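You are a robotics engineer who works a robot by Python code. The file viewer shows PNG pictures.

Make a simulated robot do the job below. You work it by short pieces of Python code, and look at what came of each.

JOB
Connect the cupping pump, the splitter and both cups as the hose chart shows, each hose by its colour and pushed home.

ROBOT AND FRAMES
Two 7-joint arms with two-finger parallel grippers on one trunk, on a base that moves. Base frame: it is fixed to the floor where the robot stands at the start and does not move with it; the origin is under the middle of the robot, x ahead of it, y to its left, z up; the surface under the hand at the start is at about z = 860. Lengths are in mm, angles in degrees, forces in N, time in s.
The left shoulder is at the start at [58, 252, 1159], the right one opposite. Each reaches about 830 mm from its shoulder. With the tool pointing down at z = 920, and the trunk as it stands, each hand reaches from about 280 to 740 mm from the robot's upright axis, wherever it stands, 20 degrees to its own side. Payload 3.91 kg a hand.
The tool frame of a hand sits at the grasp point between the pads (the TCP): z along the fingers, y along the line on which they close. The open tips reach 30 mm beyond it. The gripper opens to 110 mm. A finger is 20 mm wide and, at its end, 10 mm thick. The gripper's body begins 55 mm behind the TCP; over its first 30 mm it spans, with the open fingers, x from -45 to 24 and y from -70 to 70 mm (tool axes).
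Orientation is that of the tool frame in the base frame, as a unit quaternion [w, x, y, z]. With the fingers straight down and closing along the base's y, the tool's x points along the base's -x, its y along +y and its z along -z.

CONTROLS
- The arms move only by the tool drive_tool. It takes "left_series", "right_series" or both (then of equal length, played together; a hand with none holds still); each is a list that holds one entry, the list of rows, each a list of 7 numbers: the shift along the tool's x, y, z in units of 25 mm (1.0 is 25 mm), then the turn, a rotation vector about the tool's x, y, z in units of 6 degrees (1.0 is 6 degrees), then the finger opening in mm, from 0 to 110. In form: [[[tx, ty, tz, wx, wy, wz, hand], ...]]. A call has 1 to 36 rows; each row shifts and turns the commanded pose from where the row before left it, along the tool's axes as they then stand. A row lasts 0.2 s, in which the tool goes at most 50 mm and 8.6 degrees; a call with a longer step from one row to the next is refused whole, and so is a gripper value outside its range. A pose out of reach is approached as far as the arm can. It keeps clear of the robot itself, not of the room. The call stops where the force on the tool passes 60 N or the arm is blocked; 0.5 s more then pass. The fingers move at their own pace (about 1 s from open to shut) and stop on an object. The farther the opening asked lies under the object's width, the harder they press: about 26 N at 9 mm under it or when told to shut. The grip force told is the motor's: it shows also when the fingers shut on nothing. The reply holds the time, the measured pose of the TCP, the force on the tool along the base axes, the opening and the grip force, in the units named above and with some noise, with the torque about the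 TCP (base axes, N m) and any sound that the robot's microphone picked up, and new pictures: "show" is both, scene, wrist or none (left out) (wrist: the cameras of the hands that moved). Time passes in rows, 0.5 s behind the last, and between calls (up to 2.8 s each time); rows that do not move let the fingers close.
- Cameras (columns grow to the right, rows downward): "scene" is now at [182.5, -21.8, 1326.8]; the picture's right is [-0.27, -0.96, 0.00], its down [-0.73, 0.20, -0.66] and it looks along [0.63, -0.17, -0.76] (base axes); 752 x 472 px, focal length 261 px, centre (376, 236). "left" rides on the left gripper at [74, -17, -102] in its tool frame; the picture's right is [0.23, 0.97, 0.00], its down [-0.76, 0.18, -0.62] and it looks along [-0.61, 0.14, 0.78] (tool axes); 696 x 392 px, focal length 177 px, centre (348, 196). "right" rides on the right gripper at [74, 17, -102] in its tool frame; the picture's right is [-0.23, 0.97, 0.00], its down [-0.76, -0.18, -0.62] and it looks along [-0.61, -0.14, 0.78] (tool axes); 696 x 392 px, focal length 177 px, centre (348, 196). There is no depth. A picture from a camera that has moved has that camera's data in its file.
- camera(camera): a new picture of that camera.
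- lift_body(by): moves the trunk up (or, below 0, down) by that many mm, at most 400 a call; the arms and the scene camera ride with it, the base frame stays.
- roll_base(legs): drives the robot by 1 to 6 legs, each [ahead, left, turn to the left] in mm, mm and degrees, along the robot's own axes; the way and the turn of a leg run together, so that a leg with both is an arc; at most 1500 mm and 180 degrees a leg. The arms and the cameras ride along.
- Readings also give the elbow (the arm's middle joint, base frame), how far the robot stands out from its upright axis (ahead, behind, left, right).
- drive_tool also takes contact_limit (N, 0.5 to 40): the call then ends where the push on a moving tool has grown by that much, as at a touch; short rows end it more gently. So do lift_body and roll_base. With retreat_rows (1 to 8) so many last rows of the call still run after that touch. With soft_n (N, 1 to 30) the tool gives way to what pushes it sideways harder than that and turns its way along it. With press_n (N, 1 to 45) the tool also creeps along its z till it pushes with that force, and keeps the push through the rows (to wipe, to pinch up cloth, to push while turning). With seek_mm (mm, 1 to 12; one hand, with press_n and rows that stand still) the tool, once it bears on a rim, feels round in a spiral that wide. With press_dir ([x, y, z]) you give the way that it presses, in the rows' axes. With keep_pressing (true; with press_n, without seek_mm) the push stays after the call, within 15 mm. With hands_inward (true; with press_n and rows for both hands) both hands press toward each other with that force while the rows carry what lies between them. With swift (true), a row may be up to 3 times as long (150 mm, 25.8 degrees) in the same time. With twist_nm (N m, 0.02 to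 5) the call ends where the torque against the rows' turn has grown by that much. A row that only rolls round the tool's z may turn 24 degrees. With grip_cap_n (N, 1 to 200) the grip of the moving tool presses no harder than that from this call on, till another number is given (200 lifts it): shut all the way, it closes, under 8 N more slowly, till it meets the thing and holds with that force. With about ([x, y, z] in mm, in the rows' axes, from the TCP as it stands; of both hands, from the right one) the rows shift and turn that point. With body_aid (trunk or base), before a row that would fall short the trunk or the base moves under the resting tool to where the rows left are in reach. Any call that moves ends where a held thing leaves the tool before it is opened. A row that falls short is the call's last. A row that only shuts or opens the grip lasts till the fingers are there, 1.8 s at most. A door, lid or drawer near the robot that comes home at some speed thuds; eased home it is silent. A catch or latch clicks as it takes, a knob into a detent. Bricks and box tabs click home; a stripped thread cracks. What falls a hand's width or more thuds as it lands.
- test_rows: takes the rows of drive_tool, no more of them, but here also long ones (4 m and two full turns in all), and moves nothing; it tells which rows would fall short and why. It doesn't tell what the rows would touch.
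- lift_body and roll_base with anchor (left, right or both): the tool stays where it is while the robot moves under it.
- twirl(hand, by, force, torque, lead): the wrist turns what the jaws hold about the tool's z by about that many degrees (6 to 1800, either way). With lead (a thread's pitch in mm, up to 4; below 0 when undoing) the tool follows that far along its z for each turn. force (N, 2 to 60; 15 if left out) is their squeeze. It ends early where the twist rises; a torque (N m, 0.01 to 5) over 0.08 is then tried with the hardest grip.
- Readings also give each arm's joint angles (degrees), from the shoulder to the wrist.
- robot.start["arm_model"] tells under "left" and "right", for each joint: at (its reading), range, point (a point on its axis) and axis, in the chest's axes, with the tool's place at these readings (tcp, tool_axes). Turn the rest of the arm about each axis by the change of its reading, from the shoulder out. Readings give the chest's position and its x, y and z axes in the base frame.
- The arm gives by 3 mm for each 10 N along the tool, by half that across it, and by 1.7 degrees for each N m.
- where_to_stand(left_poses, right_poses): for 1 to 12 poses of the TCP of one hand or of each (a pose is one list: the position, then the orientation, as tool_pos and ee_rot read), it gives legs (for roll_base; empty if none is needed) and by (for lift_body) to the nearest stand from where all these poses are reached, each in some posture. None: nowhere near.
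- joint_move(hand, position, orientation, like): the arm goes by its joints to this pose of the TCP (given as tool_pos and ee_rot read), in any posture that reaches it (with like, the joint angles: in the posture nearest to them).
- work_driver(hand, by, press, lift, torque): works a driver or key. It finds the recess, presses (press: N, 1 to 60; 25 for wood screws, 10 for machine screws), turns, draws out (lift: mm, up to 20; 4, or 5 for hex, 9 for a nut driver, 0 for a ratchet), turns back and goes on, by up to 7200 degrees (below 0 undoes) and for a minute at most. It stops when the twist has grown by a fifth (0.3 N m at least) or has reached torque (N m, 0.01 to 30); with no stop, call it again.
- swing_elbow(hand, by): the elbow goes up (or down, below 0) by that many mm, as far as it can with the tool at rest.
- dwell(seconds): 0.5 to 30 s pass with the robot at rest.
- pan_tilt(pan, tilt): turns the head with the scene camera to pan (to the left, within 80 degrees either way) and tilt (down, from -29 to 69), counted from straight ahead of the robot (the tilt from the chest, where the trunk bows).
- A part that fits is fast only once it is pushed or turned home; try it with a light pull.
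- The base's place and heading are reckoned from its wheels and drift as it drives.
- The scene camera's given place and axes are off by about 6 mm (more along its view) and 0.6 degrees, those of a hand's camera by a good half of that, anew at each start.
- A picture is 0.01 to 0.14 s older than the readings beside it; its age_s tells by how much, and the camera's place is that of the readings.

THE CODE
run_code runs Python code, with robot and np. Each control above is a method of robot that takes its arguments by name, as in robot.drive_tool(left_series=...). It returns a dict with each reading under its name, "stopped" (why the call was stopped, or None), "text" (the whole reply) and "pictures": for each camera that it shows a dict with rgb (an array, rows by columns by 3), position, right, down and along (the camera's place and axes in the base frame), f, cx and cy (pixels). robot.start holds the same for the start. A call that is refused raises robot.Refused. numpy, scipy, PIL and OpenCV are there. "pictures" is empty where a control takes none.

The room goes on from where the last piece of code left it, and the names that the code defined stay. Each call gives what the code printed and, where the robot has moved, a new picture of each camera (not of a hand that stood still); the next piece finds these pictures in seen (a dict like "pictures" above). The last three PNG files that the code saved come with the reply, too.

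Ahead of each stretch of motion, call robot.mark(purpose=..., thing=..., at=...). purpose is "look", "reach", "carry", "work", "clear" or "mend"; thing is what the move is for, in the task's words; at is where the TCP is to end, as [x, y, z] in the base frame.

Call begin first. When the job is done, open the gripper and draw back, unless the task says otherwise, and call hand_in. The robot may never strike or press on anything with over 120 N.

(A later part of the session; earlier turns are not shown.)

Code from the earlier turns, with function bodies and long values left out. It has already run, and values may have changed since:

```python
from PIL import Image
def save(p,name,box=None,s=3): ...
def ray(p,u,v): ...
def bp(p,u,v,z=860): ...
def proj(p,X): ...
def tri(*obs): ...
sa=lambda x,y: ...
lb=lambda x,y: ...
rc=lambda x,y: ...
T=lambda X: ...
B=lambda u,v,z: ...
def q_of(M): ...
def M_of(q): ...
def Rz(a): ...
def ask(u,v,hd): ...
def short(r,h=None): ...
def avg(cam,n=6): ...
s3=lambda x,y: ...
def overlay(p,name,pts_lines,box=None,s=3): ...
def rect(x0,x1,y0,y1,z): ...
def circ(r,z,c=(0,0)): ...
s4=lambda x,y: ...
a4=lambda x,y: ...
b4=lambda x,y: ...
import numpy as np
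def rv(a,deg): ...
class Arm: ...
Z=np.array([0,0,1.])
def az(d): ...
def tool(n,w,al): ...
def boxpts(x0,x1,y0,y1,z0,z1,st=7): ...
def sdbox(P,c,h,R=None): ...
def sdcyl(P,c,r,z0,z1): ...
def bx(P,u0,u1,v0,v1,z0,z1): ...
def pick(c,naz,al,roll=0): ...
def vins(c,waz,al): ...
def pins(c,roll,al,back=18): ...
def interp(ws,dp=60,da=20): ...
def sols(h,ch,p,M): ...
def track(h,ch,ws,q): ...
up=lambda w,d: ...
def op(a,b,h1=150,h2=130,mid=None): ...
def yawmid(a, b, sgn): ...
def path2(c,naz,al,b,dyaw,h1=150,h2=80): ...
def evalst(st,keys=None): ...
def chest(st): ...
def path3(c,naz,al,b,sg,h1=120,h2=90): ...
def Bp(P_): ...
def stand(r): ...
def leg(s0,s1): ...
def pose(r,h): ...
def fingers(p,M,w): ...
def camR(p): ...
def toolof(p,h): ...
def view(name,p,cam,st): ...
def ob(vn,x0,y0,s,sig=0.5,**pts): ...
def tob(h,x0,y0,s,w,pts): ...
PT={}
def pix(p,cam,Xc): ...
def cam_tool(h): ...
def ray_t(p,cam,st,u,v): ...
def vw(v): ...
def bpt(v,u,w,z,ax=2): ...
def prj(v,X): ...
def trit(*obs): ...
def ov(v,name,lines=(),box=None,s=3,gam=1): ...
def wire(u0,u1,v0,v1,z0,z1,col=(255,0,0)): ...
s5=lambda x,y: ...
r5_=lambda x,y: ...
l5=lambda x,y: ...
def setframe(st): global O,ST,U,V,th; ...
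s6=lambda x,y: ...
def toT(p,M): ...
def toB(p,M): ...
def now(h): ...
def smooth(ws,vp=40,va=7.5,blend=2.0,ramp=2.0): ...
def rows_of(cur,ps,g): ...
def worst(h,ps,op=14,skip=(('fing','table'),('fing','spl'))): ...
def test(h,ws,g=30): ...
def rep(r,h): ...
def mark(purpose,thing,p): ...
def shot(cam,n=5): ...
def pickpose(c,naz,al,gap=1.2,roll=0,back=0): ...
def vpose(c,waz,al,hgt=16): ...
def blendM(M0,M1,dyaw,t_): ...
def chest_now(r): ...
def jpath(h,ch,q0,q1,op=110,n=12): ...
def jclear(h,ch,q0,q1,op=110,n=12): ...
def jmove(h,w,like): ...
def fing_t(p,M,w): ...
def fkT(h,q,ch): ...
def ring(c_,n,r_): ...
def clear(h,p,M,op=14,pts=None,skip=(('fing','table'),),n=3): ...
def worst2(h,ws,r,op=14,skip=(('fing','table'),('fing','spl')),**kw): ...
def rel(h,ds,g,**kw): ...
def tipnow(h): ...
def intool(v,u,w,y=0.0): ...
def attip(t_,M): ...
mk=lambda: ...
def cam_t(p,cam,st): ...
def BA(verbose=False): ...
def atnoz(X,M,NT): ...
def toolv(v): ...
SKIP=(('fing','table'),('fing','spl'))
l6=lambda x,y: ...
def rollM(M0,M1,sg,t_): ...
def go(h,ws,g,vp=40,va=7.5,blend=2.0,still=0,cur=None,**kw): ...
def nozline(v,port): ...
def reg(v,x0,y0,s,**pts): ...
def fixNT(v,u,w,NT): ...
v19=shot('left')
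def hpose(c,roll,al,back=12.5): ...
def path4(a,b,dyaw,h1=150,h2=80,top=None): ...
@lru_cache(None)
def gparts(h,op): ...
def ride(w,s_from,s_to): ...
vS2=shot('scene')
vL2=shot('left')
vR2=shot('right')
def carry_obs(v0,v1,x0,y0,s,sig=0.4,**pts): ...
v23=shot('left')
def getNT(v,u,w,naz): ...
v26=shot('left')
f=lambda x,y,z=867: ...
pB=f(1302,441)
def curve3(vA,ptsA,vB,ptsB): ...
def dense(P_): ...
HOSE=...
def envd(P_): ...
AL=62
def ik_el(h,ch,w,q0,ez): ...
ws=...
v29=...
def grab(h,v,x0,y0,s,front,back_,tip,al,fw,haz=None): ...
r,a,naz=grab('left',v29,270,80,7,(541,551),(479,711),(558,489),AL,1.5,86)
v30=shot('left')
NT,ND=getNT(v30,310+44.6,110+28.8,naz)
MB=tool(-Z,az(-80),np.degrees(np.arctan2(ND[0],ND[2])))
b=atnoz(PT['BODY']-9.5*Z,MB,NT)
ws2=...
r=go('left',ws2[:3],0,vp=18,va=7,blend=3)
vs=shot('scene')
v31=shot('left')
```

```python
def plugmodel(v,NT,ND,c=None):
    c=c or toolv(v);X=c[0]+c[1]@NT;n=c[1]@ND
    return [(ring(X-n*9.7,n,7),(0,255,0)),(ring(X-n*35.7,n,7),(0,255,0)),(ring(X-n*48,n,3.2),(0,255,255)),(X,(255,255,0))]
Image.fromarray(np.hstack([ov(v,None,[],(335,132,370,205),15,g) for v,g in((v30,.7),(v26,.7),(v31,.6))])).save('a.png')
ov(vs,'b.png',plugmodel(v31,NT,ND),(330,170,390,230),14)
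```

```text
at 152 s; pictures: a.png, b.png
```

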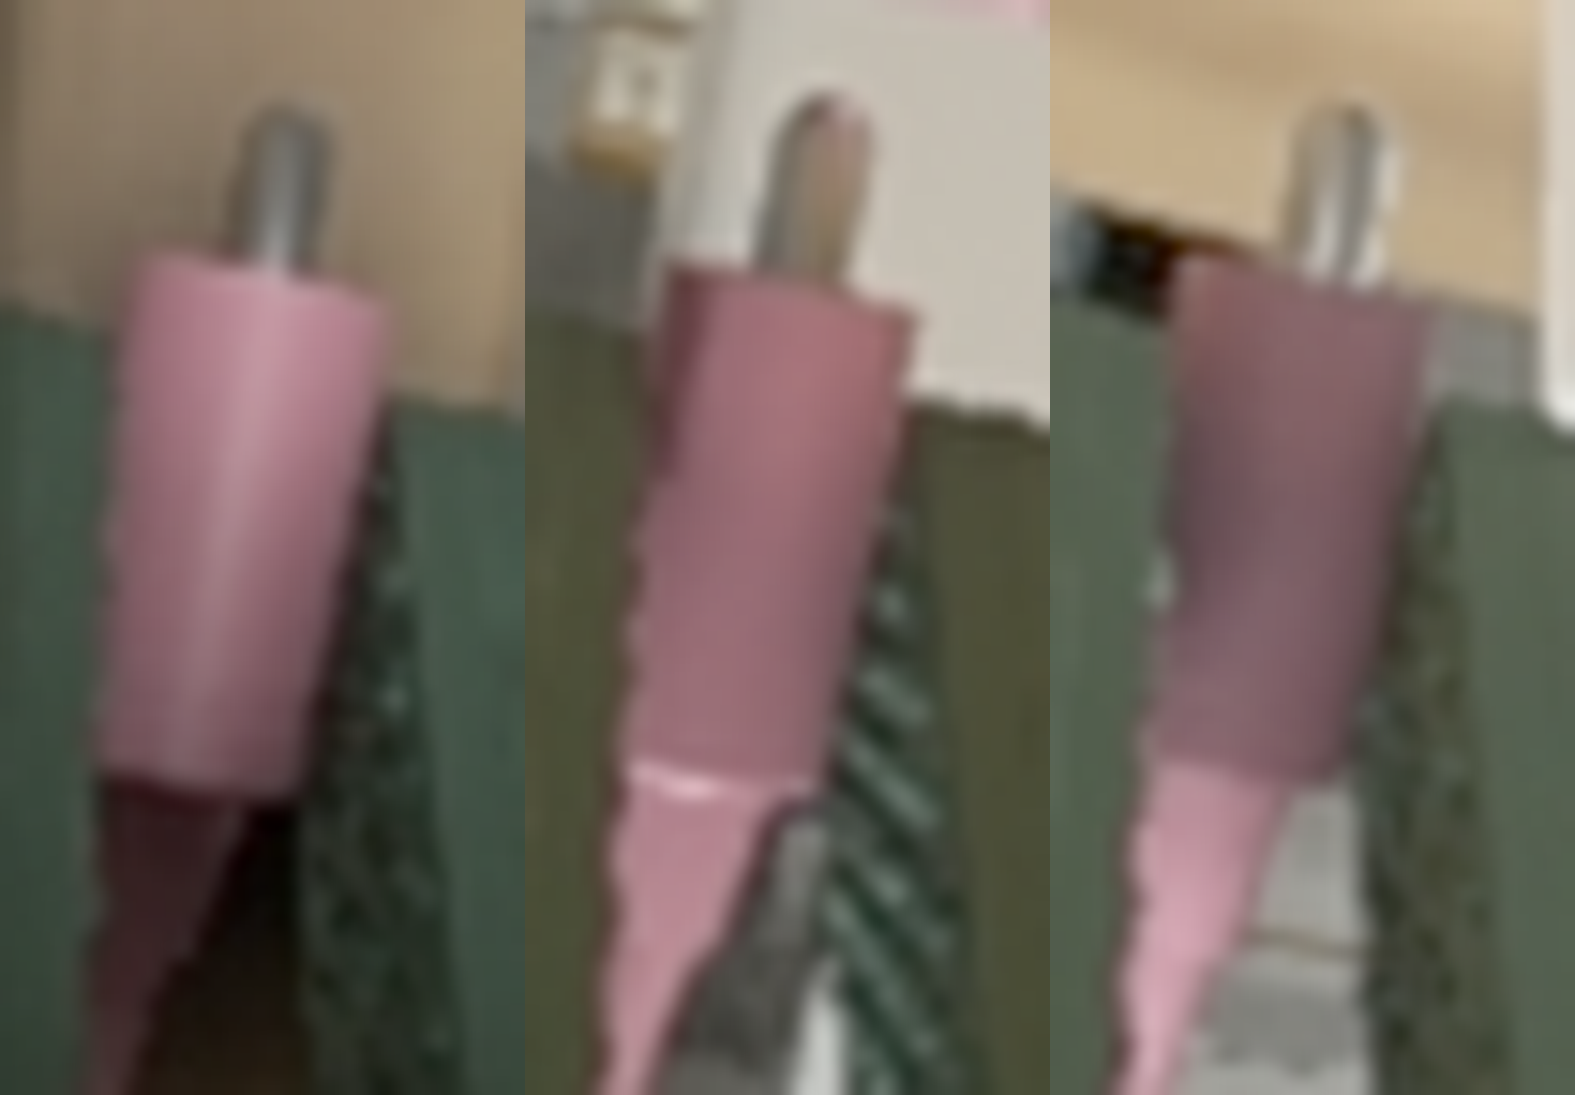

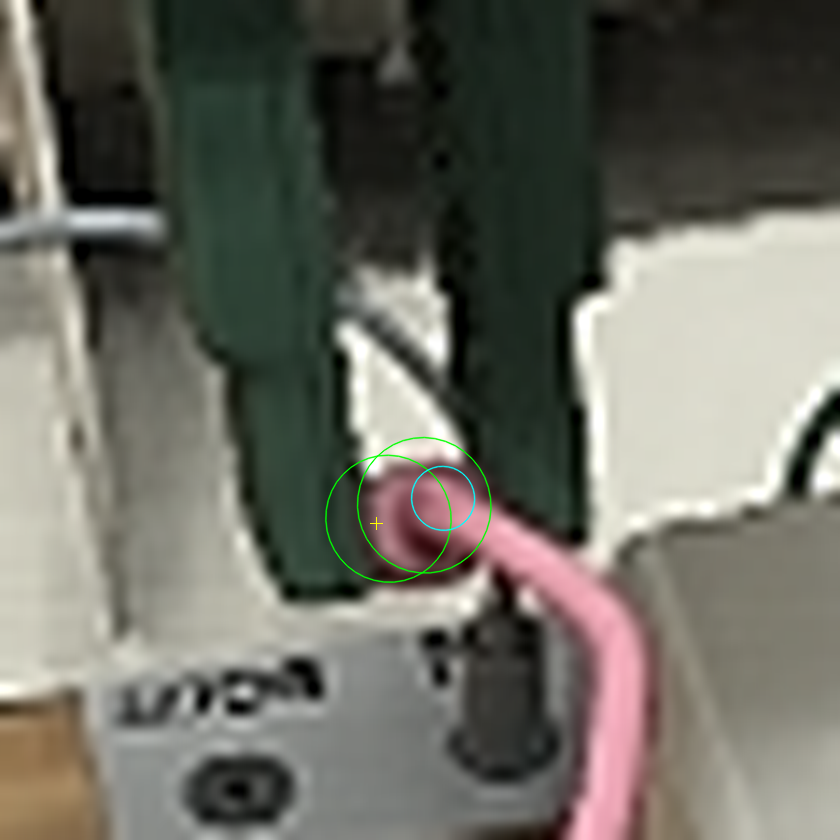

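```python
r=go('left',ws2[3:],0,vp=18,va=7,blend=3,still=1)
v32=shot('left');vs=shot('scene');c=toolv(v32)
ov(v32,'a.png',mk()+nozline(v32,PT['BODY']),(300,70,440,210),10,0.7)
Image.fromarray(np.hstack([ov(vs,None,ln,(310,185,380,245),12,0.8) for ln in([],plugmodel(v32,NT,ND)+fing_t(*c,12.6)+[(PT['BODY'],(255,0,0))])])).save('b.png')
Image.fromarray(np.hstack([ov(v,None,[],(335,132,370,205),15,g) for v,g in((v30,.7),(v19,.6),(v32,.6))])).save('c.png')
```

```text
t 156.6 left stop: None tip [ 266.3 -384.5  932.4] F [-0.8  0.2  0.8] Mo [0.02, -0.02, 0.0] w 12.6 gf 25.6 q [103.8, 27.3, -94.5, 81.2, 130.8, -28.0, -57.1] ["left joints allow a turn about the tool's z of: [130.0, -250.0]"]
at 157 s; pictures: scene, left, a.png, b.png, c.png
```

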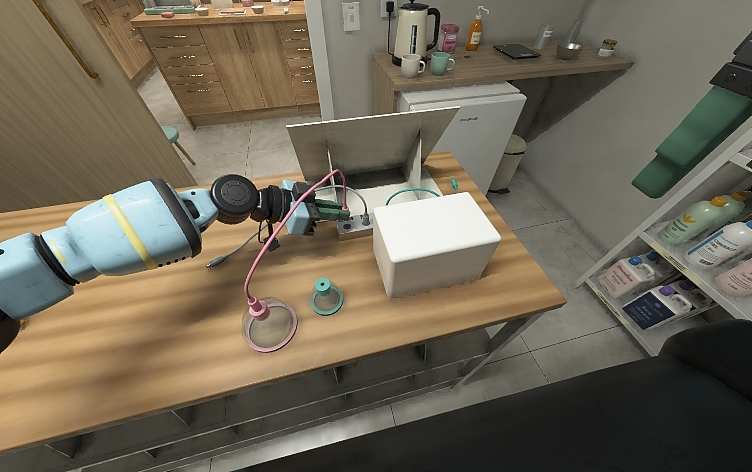

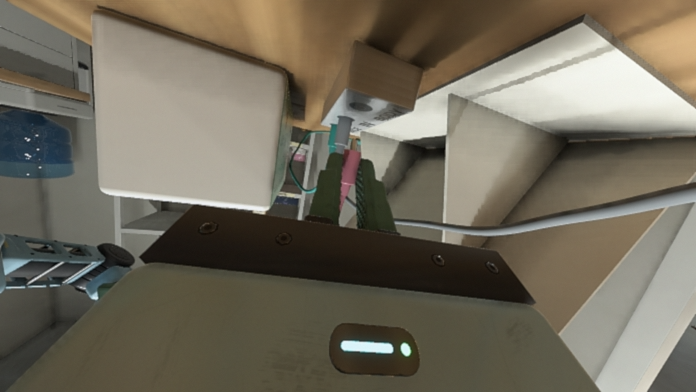

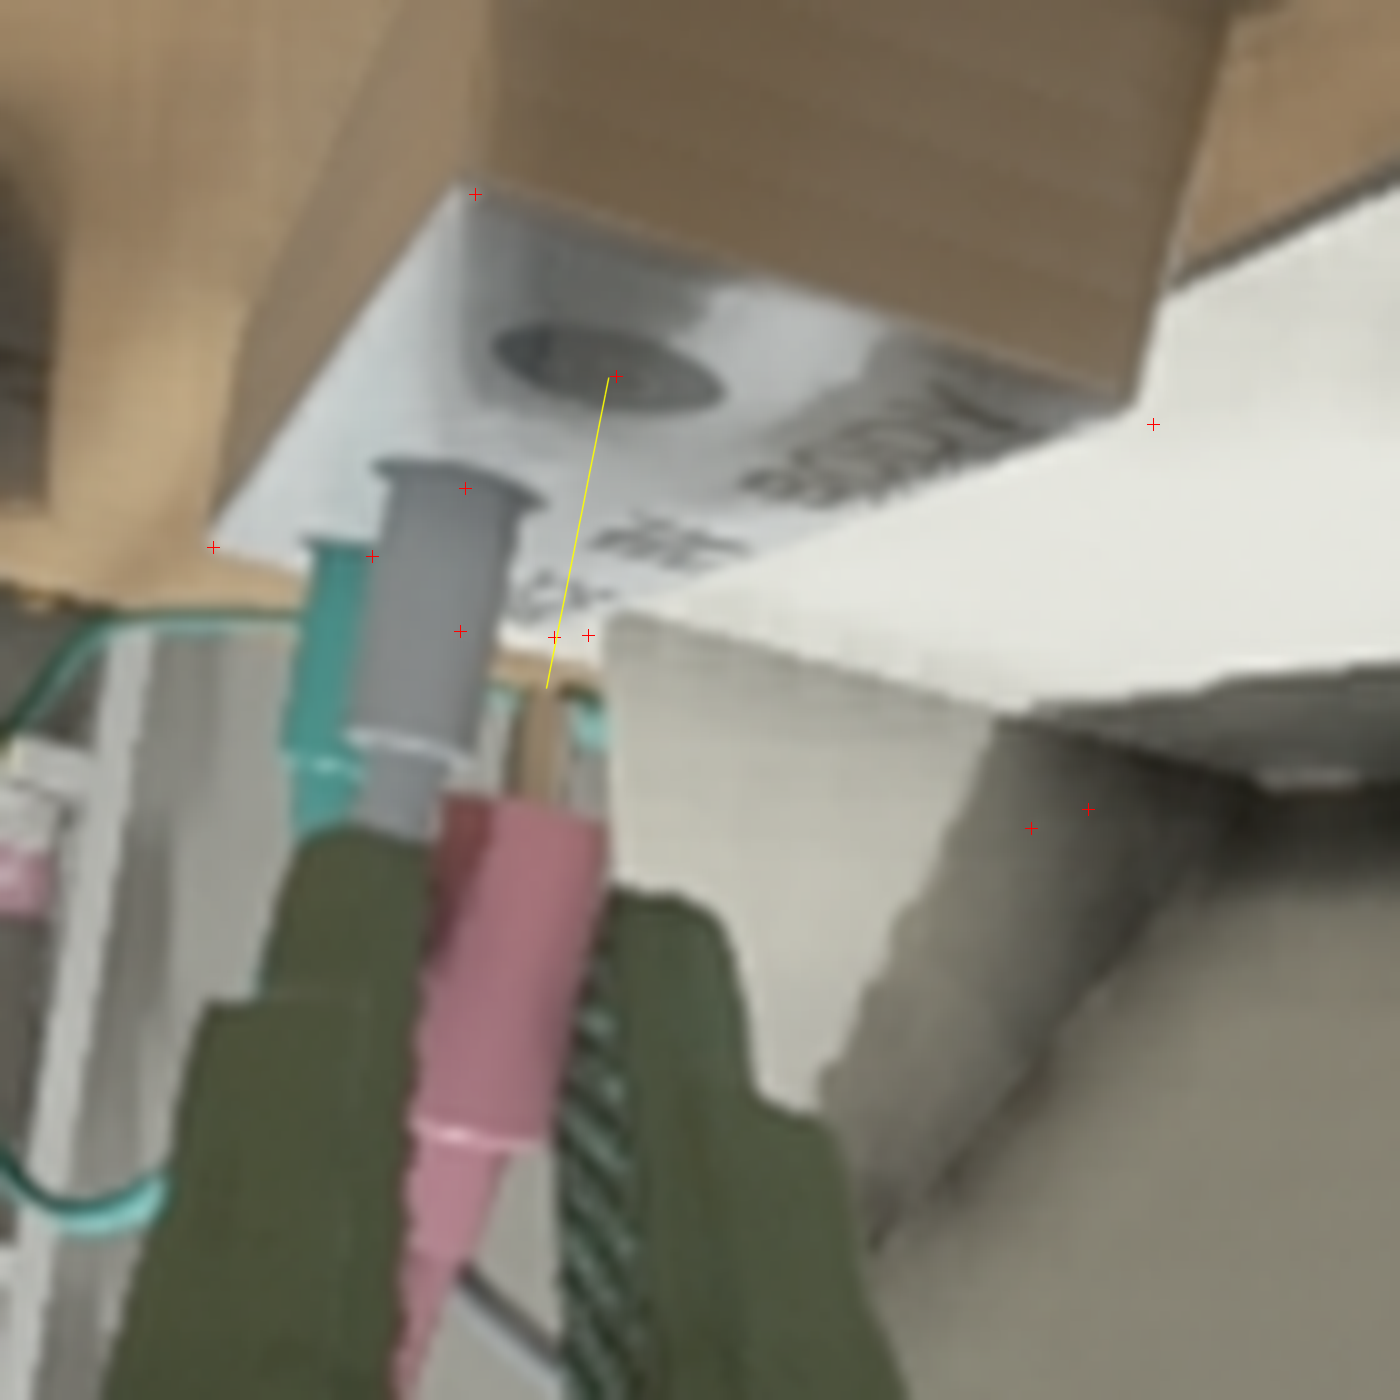

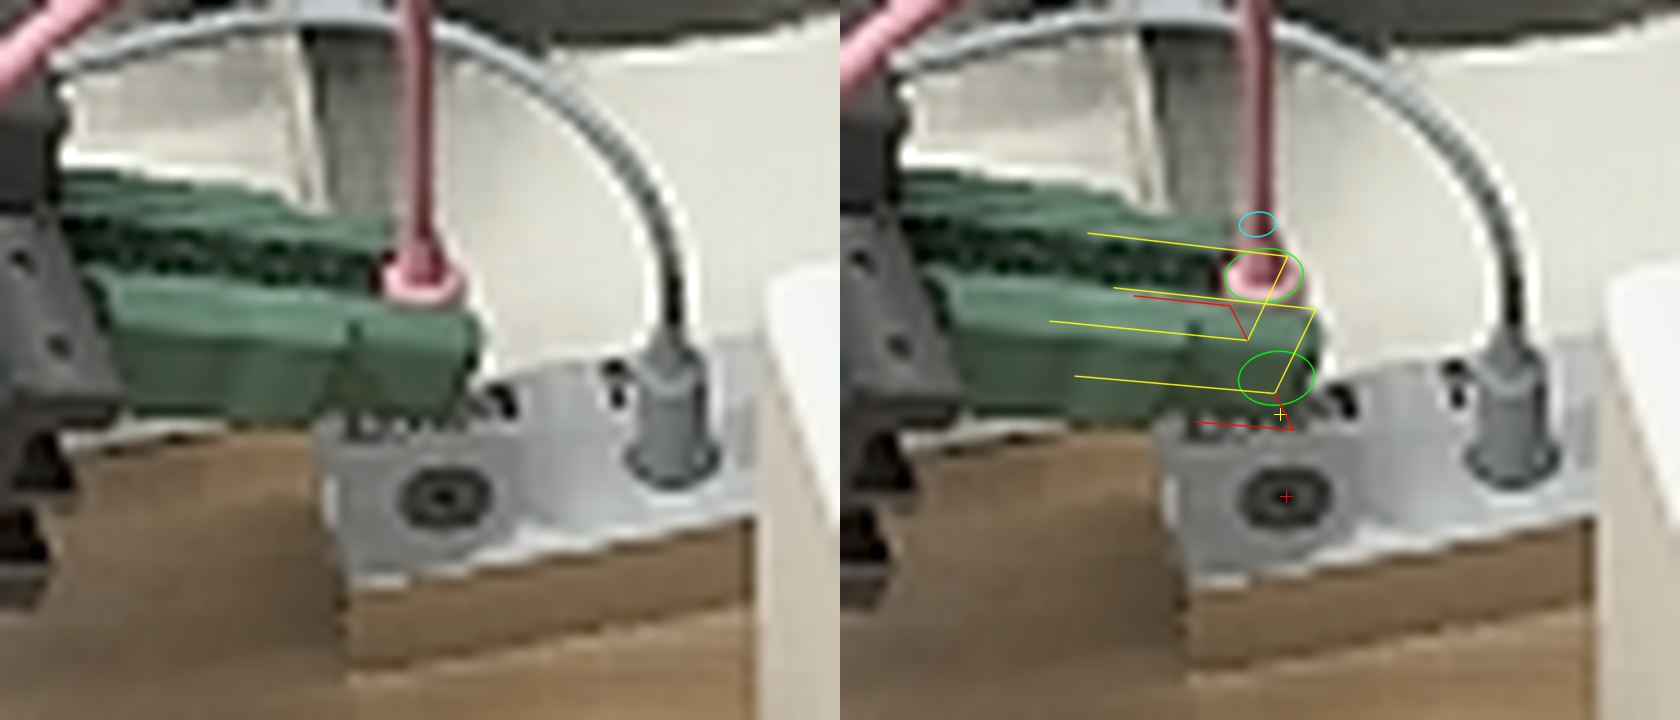

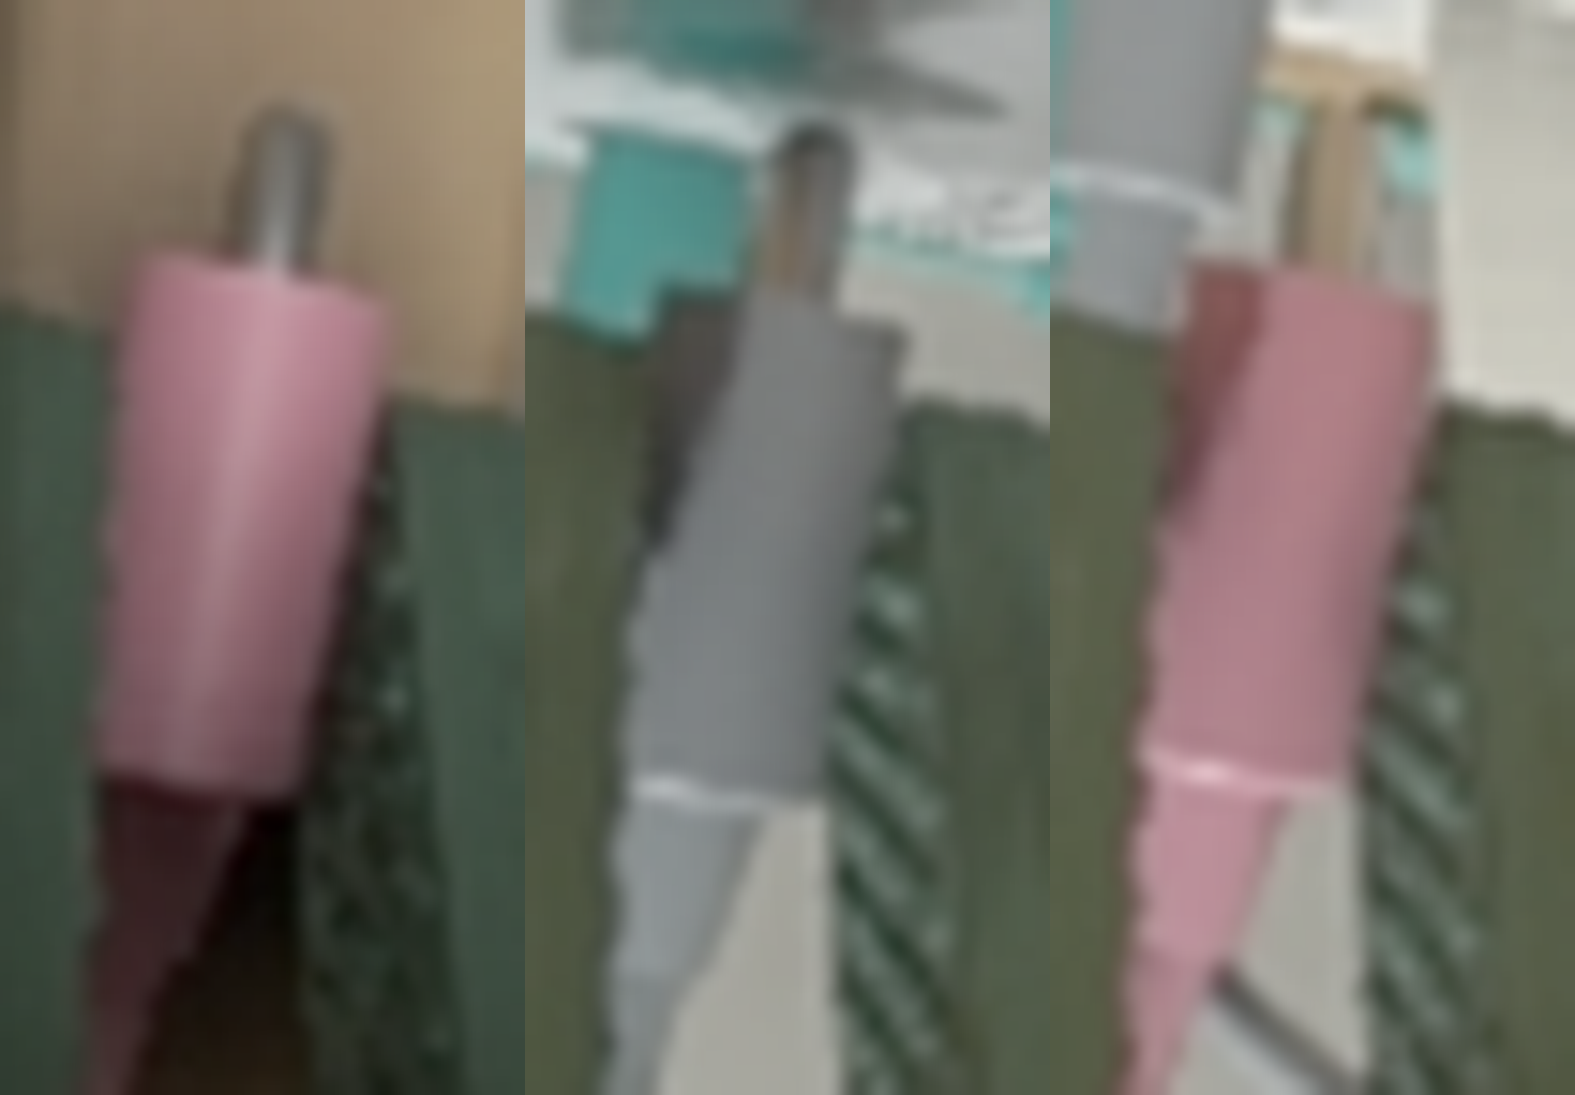

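```python
reg(v32,300,70,10,BODY=(606,370),IN=(457,484),s3=(208,541),s1=(463,183))
c=toolv(v32);d=PT['BODY']-(c[0]+c[1]@NT);print('offset',d,c[1]@ND);d[2]+=3.5
r=rel('left',[d*.3,d*.3,d*.25,d*.15,(0,0,0)],0)
v33=shot('left');vs=shot('scene');c=toolv(v33)
ov(v33,'a.png',mk()+nozline(v33,PT['BODY']),(310,90,420,200),11,0.7)
ov(vs,'b.png',plugmodel(v33,NT,ND)+[(PT['BODY'],(255,0,0)),(PT['IN'],(255,0,0))],(310,185,380,245),12,0.8)
```

```text
reg [-0.81  0.04  0.33] [ 0.4 -0.4  0.2 -0.5 -0.2  0.7 -0.1  0.4]
offset [  0.4   -0.66 -23.35] [-0.  0. -1.]
t 157.8 left stop: None tip [ 264.8 -386.6  912.3] F [ 0.5 -0.5 -0.3] Mo [-0.04, -0.01, -0.03] w 12.6 gf 26.3 q [100.9, 26.7, -93.4, 79.6, 130.2, -28.2, -59.3] ["left joints allow a turn about the tool's z of: [120.0, -250.0]"]
at 158 s; pictures: scene, left, a.png, b.png
```

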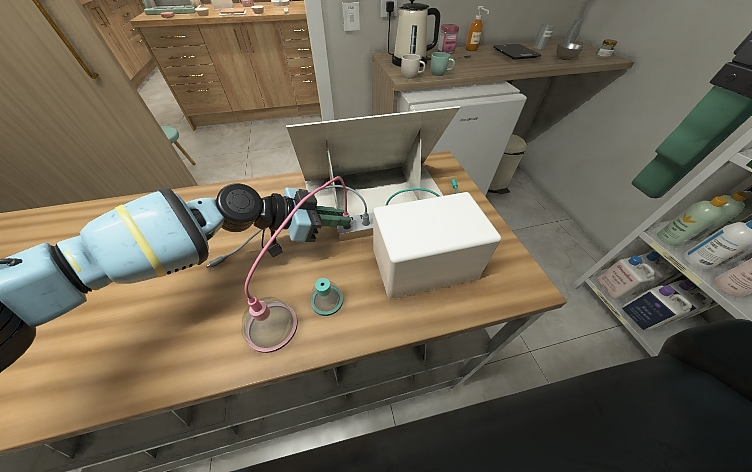

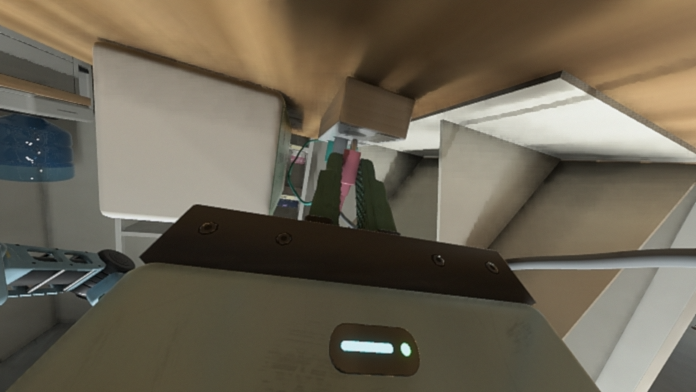

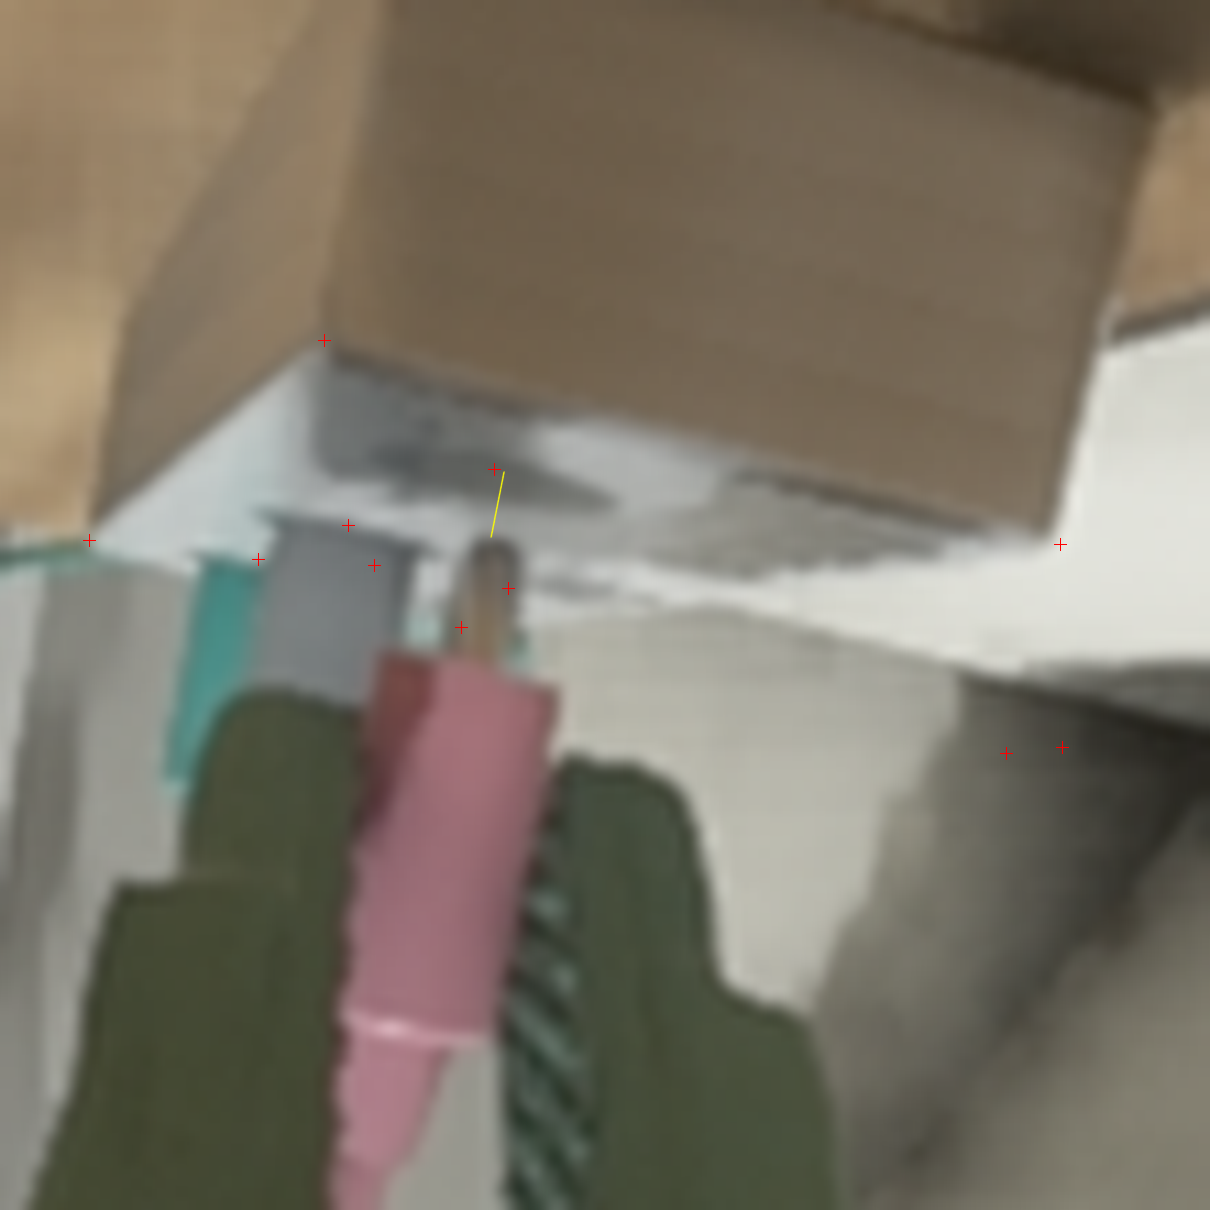

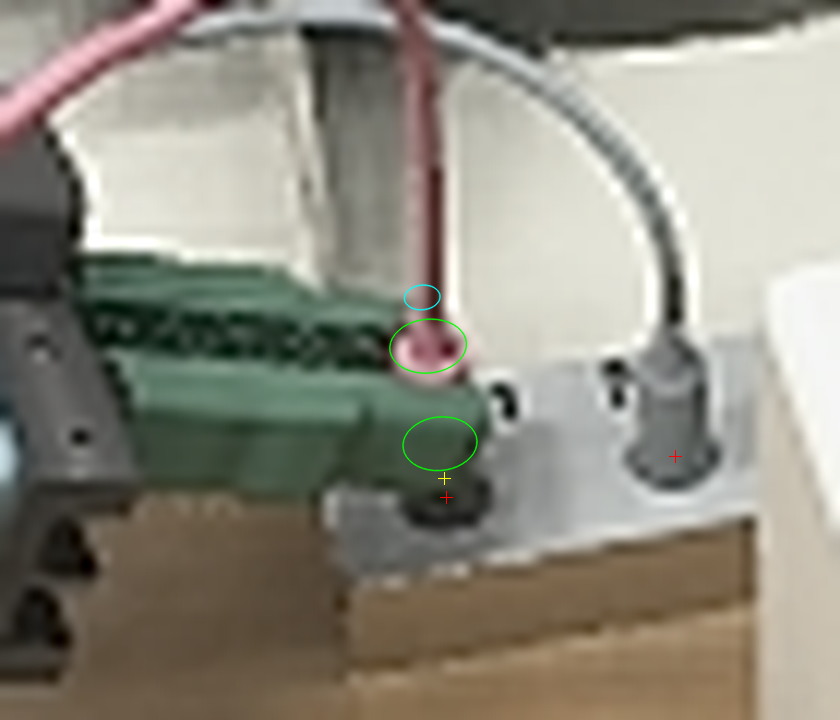

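```python
reg(v33,310,90,11,BODY=(494,478),IN=(346,531),s3=(88,544),s1=(320,343))
c=toolv(v33);d=PT['BODY']-(c[0]+c[1]@NT);print('offset',d)
mark("work","pink hose into the splitter's BODY port",b[0])
n=int(round((-d[2]-2+9.7+4.8)/1.2))
r=rel('left',[(d[0]*.7,d[1]*.3,-2)]+[(0,0,-1.2)]*n+[(0,0,0)]*2,0,contact_limit=15)
v34=shot('left');c=now('left');dz=c[0]+c[1]@NT-PT['BODY'];print(dz,c[1]@ND)
if 'snap' in r['text'] and dz[2]<-7.5 and not r['stopped'] and r['left_wrist_force'][2]>10:
    u_=(r['left_wrist_force'][2]+3.5)/2.4
    r=rel('left',[(0,0,(u_-2)/2)]*2+[(0,0,1)]*2+[(0,0,0)]*3,0)
v35=shot('left');vs=shot('scene')
Image.fromarray(np.hstack([ov(v,None,[],(315,110,400,200),9,0.7) for v in(v34,v35)])).save('a.png')
```

```text
reg [-0.07  0.24 -0.45] [-0.7 -1.1  0.2 -0.5 -0.2 -0.3  0.5  1.2]
offset [ 0.88 -0.27 -4.07]
t 161.3 left stop: None tip [ 266.1 -386.8  900.2] F [ 0.6 -0.5 12.5] Mo [0.23, -0.06, -0.01] w 12.6 gf 26.3 q [98.1, 26.5, -91.6, 78.5, 130.0, -28.3, -61.7] ["left joints allow a turn about the tool's z of: [120.0, -250.0]", 'heard: snap']
[ 0.61 -1.   -8.31] [-0.01  0.02 -1.  ]
t 162.8 left stop: None tip [ 266.  -386.6  900.1] F [-0.6  0.5 -0.5] Mo [0.0, 0.03, 0.01] w 12.6 gf 26.1 q [98.9, 26.5, -92.3, 78.8, 129.4, -28.3, -60.4] ["left joints allow a turn about the tool's z of: [120.0, -250.0]"]
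at 163 s; pictures: scene, left, a.png
```

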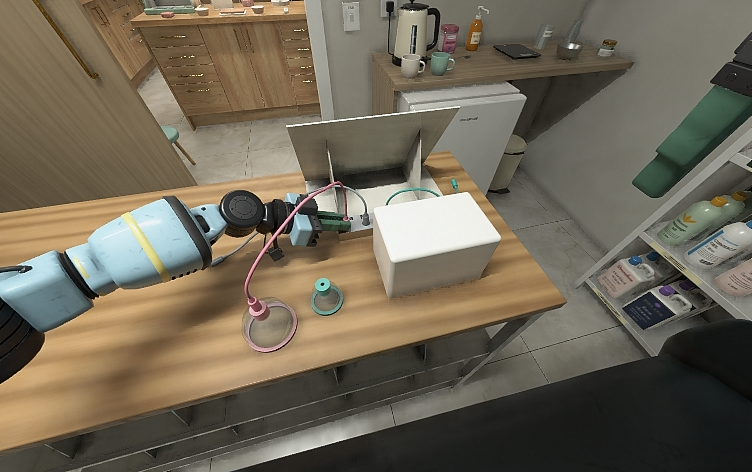

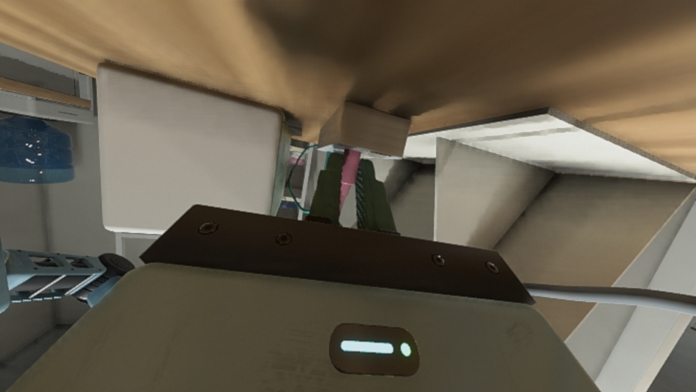

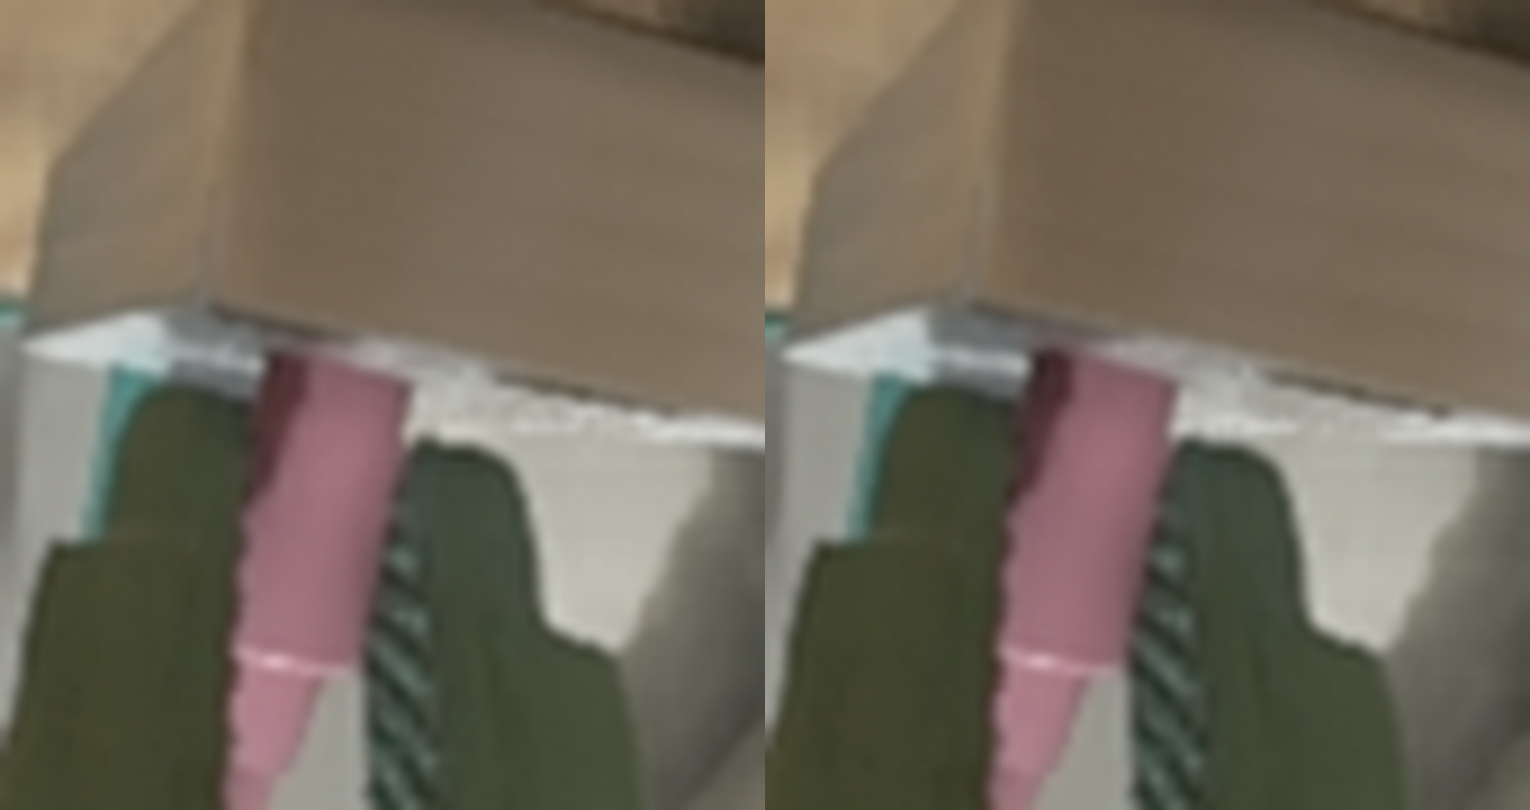

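```python
r=rel('left',[(0,0,0.8)]*2+[(0,0,0)]*3,0)
v36=shot('left');ov(v36,'a.png',[],(315,110,400,200),7,0.7)
ch=chest_now(r)
g_t,_=trit((vS2,140+230/3.5,60+723/3.5),(vL2,1088/2.3,264/2.3),(v23,560,168.5));g_b,_=trit((vS2,140+286/3.5,60+698/3.5),(vL2,1078/2.3,313/2.3),(v23,555,201.5));print(g_t,g_b)
gaz=np.degrees(np.arctan2(*(g_t-g_b)[[1,0]]));gB=g_b+13*az(gaz);print(gB,gaz)
tB=trit((vS2,140+1099/3.5,60+432/3.5),(vR2,260+404/4,40+722/4))[0];print(tB)
for w in(40,20,0,-15):
    ws=path4(pickpose(tB,166,62),vpose(PT['small'],w,62,12),w-166,150,60,1110)
    for q in sols('right',ch,*ws[0]):
        m,qs=track('right',ch,ws,q);print('T2',w,round(m),q.round(),qs[len(qs)//2].round(),qs[-1].round(),len(qs),len(interp(ws)))
for st in[(830,-230,170),(850,-250,172),(830,-280,168),(850,-200,178)]:
  for ro in(0,-15):
    b_=hpose(PT['SUC'],ro,76);ws=[b_,up(b_,(-15,0,0)),up(b_,(-20,0,130)),up(b_,(-10,-100,230))]
    for q in sols('left',chest(st),*ws[0]):
        if q[5]<0: m,qs=track('left',chest(st),ws,q);print('GB',st,ro,round(m),q.round(),qs[-1].round())
```

```text
t 163.9 left stop: None tip [ 266.  -386.5  900.2] F [ 0.5 -0.8 -2.6] Mo [-0.07, 0.05, 0.0] w 12.6 gf 26.1 q [100.3, 26.4, -94.4, 78.8, 132.1, -27.4, -61.7] ["left joints allow a turn about the tool's z of: [120.0, -250.0]"]
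[ 288.44 -699.19  865.62] [ 277.94 -666.35  869.73]
[ 281.9  -678.73  869.73] -72.2681928537405
[154.97 -62.86 865.36]
T2 40 5 [ 101.   39.  -82.   65.   62.  -63. -137.] [127.  33. -88.  73. 106. -98. -73.] [ 79.  33. -82. 135.   8. -67.  61.] 17 17
T2 40 0 [ 101.   40.  -83.   65. -117.   62.   43.] [131.  33. -94.  73. -70.  94. 106.] [ 100.   32. -103.  135.    6.  -65.   82.] 17 17
T2 40 -28 [ 89. -18.  59.  65. -46. -73. 154.] [106. -20.  63.  67. -59. -84. 152.] [ 106.  -23.   54.   69.  -64. -104.  172.] 6 17
T2 20 7 [ 101.   39.  -82.   65.   62.  -63. -137.] [127.  34. -87.  75. 105. -96. -63.] [ 88.  20. -94. 133.   1. -94.  84.] 17 17
T2 20 0 [ 101.   40.  -83.   65. -117.   62.   43.] [131.  34. -94.  75. -70.  93. 116.] [ 101.   18. -105.  133.    6.  -93.   97.] 17 17
T2 20 -40 [ 89. -18.  59.  65. -46. -73. 154.] [106. -20.  63.  67. -59. -84. 152.] [ 106.  -23.   54.   70.  -64. -105.  172.] 6 17
T2 0 3 [ 101.   39.  -82.   65.   62.  -63. -137.] [127.  35. -87.  77. 104. -95. -54.] [ 111.    2. -111.  125.   23. -111.  121.] 17 17
T2 0 -39 [ 101.   40.  -83.   65. -117.   62.   43.] [129.  31. -95.  65. -85.  97.  88.] [ 170.   21. -147.  117.  -32.   12.  172.] 13 17
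T2 0 -53 [ 89. -18.  59.  65. -46. -73. 154.] [106. -20.  63.  67. -59. -84. 152.] [ 106.  -23.   55.   71.  -64. -105.  172.] 6 17
T2 -15 3 [ 101.   39.  -82.   65.   62.  -63. -137.] [127.  35. -86.  78. 103. -94. -47.] [ 122.  -10. -116.  115.   46. -112.  141.] 17 17
T2 -15 -23 [ 101.   40.  -83.   65. -117.   62.   43.] [129.  30. -95.  65. -85.  97.  92.] [ 170.   21. -147.  111.  -36.   24.  172.] 12 17
T2 -15 -63 [ 89. -18.  59.  65. -46. -73. 154.] [106. -20.  63.  67. -59. -84. 152.] [ 106.  -23.   56.   71.  -65. -105.  172.] 6 17
GB (830, -230, 170) 0 8 [109.  16. -91.  74.  99. -92.  69.] [ 136.   27.  -94.   76.  120. -107.   63.]
GB (830, -230, 170) -15 14 [101.  24. -79.  82.  96. -85.  64.] [ 129.   35.  -82.   81.  120. -101.   62.]
GB (850, -250, 172) 0 6 [109.   6. -89.  60.  97. -94.  62.] [ 135.   18.  -94.   64.  118. -109.   58.]
GB (850, -250, 172) -15 13 [ 96.  14. -68.  70.  86. -94.  59.] [ 128.   27.  -82.   71.  118. -102.   58.]
GB (830, -280, 168) 0 8 [109.  10. -90.  68.  98. -92.  70.] [ 135.   23.  -92.   73.  120. -107.   66.]
GB (830, -280, 168) -15 15 [ 95.  17. -68.  78.  86. -92.  67.] [ 128.   31.  -81.   80.  118. -100.   66.]
GB (850, -200, 178) 0 5 [ 104.    4.  -81.   59.   89. -100.   57.] [ 135.   15.  -95.   59.  118. -110.   50.]
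GB (850, -200, 178) -15 11 [ 96.  11. -68.  68.  86. -96.  53.] [ 129.   23.  -84.   65.  119. -104.   50.]
at 164 s; pictures: scene, a.png
```

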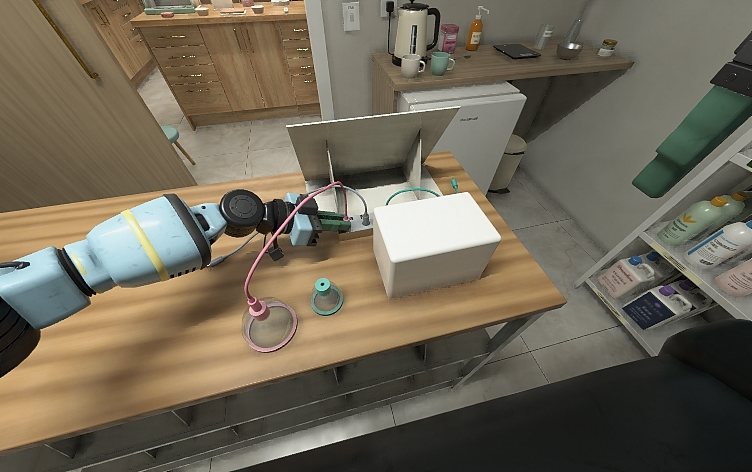

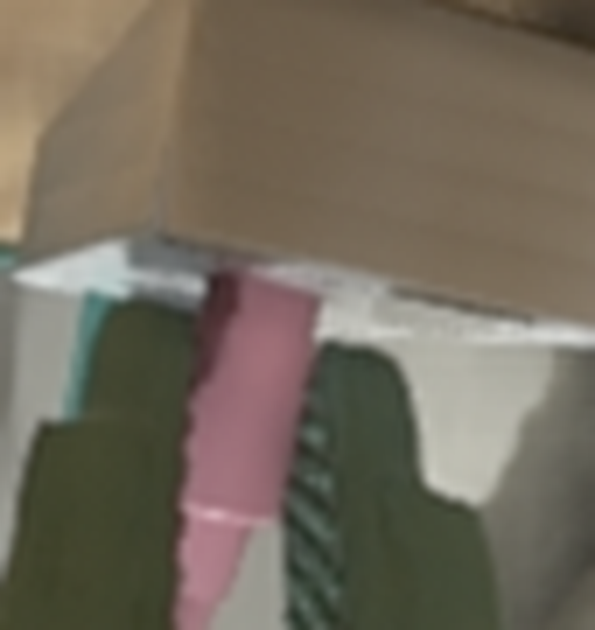

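```python
HOSE['pink']=dense([(456,-563,940),(456,-563,995),(435,-543,1050),(390,-500,1080),(330,-445,1075),(285,-402,1030),(266,-390,970),(265,-389,925)])
ov(vs,'a.png',[(H,(255,255,0)) for H in HOSE.values()],(180,140,500,370),4)
cur=now('left');t0=cur[0]+30*cur[1][:,2]
ag=pickpose(gB,gaz,83,gap=0)
wsL=[attip(t0-35*cur[1][:,2],cur[1]),attip((286,-505,945),cur[1]),attip((290,-600,965),blendM(cur[1],ag[1],gaz+80,.45)),up(ag,70)]
print(worst2('left',wsL,r,27,skip=SKIP+(('fing','pink'),)),test('left',wsL+[ag]))
a=pickpose(tB,166,62,gap=0,back=-1.5)
for tg,naz_ in[((330,-20,1100),130),((250,-30,1050),150)]:
    w1=attip(tg,tool(az(naz_),Z,60))
    for q0 in([110,45,-80,85,80,-70,-110],):
        q1,e_,el=ik_el('right',ch,w1,q0,1260);print(q1,e_,el);jpath('right',ch,r['right_joint angles'],q1,110,9)
```

```text
(15, [(14, 'cam', 'table', 0), (19, 'body', 'grey', 0), (41, 'fing', 'grey', 0), (51, 'back', 'pink', 0), (53, 'back', 'grey', 0)], [134.0, 31.0, -124.0, 81.0, 108.0, -76.0, -28.0]) every row is in reach
[ 148.35   57.97 -110.63  104.57   78.72  -94.61  -89.8 ] 0.0 [ 645.   81. 1260.]
0.0 tcp [ 576. -120. 1231.] z [-0.  0. -1.] elb [ 794.   85. 1346.] wr [ 576. -120. 1421.] [(239, 'fing', 'pump')]
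0.12 tcp [ 550. -155. 1259.] z [-0.17 -0.6  -0.78] elb [ 829.  111. 1301.] wr [ 582.  -41. 1408.] [(228, 'fing', 'pump')]
0.25 tcp [ 504. -149. 1328.] z [-0.4  -0.88 -0.25] elb [ 839.  130. 1249.] wr [ 580.   19. 1376.] [(271, 'fing', 'pump')]
0.38 tcp [ 445.  -93. 1382.] z [-0.61 -0.76  0.25] elb [ 824.  140. 1202.] wr [ 560.   51. 1335.] [(327, 'fing', 'pump')]
0.5 tcp [ 372.  -29. 1377.] z [-0.81 -0.43  0.41] elb [ 790.  143. 1170.] wr [ 525.   52. 1299.] [(324, 'fore', 'pump')]
0.62 tcp [ 299.   -5. 1315.] z [-0.97 -0.16  0.2 ] elb [ 745.  137. 1159.] wr [ 483.   25. 1277.] [(266, 'back', 'chart')]
0.75 tcp [ 259.  -23. 1227.] z [-0.97 -0.02 -0.23] elb [ 699.  124. 1172.] wr [ 444.  -19. 1271.] [(165, 'fing', 'chart')]
0.88 tcp [ 275.  -43. 1152.] z [-0.74  0.13 -0.66] elb [ 663.  105. 1208.] wr [ 416.  -67. 1277.] [(85, 'fing', 'chart')]
1.0 tcp [ 340.  -31. 1126.] z [-0.32  0.38 -0.87] elb [ 645.   81. 1260.] wr [ 401. -104. 1291.] [(119, 'fing', 'chart')]
[ 145.4    52.05 -119.78   93.02   80.09  -72.43 -110.6 ] 0.0 [ 616.   61. 1260.]
0.0 tcp [ 576. -120. 1231.] z [-0.  0. -1.] elb [ 794.   85. 1346.] wr [ 576. -120. 1421.] [(239, 'fing', 'pump')]
0.12 tcp [ 549. -144. 1254.] z [-0.14 -0.6  -0.79] elb [ 827.  113. 1297.] wr [ 575.  -31. 1404.] [(225, 'fing', 'pump')]
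0.25 tcp [ 500. -132. 1311.] z [-0.34 -0.9  -0.28] elb [ 833.  132. 1241.] wr [ 566.   38. 1363.] [(254, 'fing', 'pump')]
0.38 tcp [ 432.  -80. 1351.] z [-0.55 -0.81  0.21] elb [ 814.  142. 1192.] wr [ 538.   73. 1311.] [(298, 'fing', 'pump')]
0.5 tcp [ 348.  -28. 1336.] z [-0.76 -0.52  0.38] elb [ 774.  142. 1158.] wr [ 493.   71. 1264.] [(287, 'fing', 'chart')]
0.62 tcp [ 264.  -17. 1271.] z [-0.93 -0.29  0.2 ] elb [ 724.  132. 1148.] wr [ 442.   39. 1233.] [(204, 'fing', 'chart')]
0.75 tcp [ 213.  -43. 1182.] z [-0.97 -0.17 -0.2 ] elb [ 674.  114. 1164.] wr [ 397.  -10. 1220.] [(100, 'fing', 'chart')]
0.88 tcp [ 215.  -61. 1106.] z [-0.79 -0.02 -0.62] elb [ 635.   90. 1204.] wr [ 364.  -57. 1223.] [(16, 'fing', 'chart')]
1.0 tcp [ 263.  -37. 1076.] z [-0.43  0.25 -0.87] elb [ 616.   61. 1260.] wr [ 345.  -85. 1241.] [(52, 'fing', 'chart')]
at 164 s; pictures: scene, a.png
```

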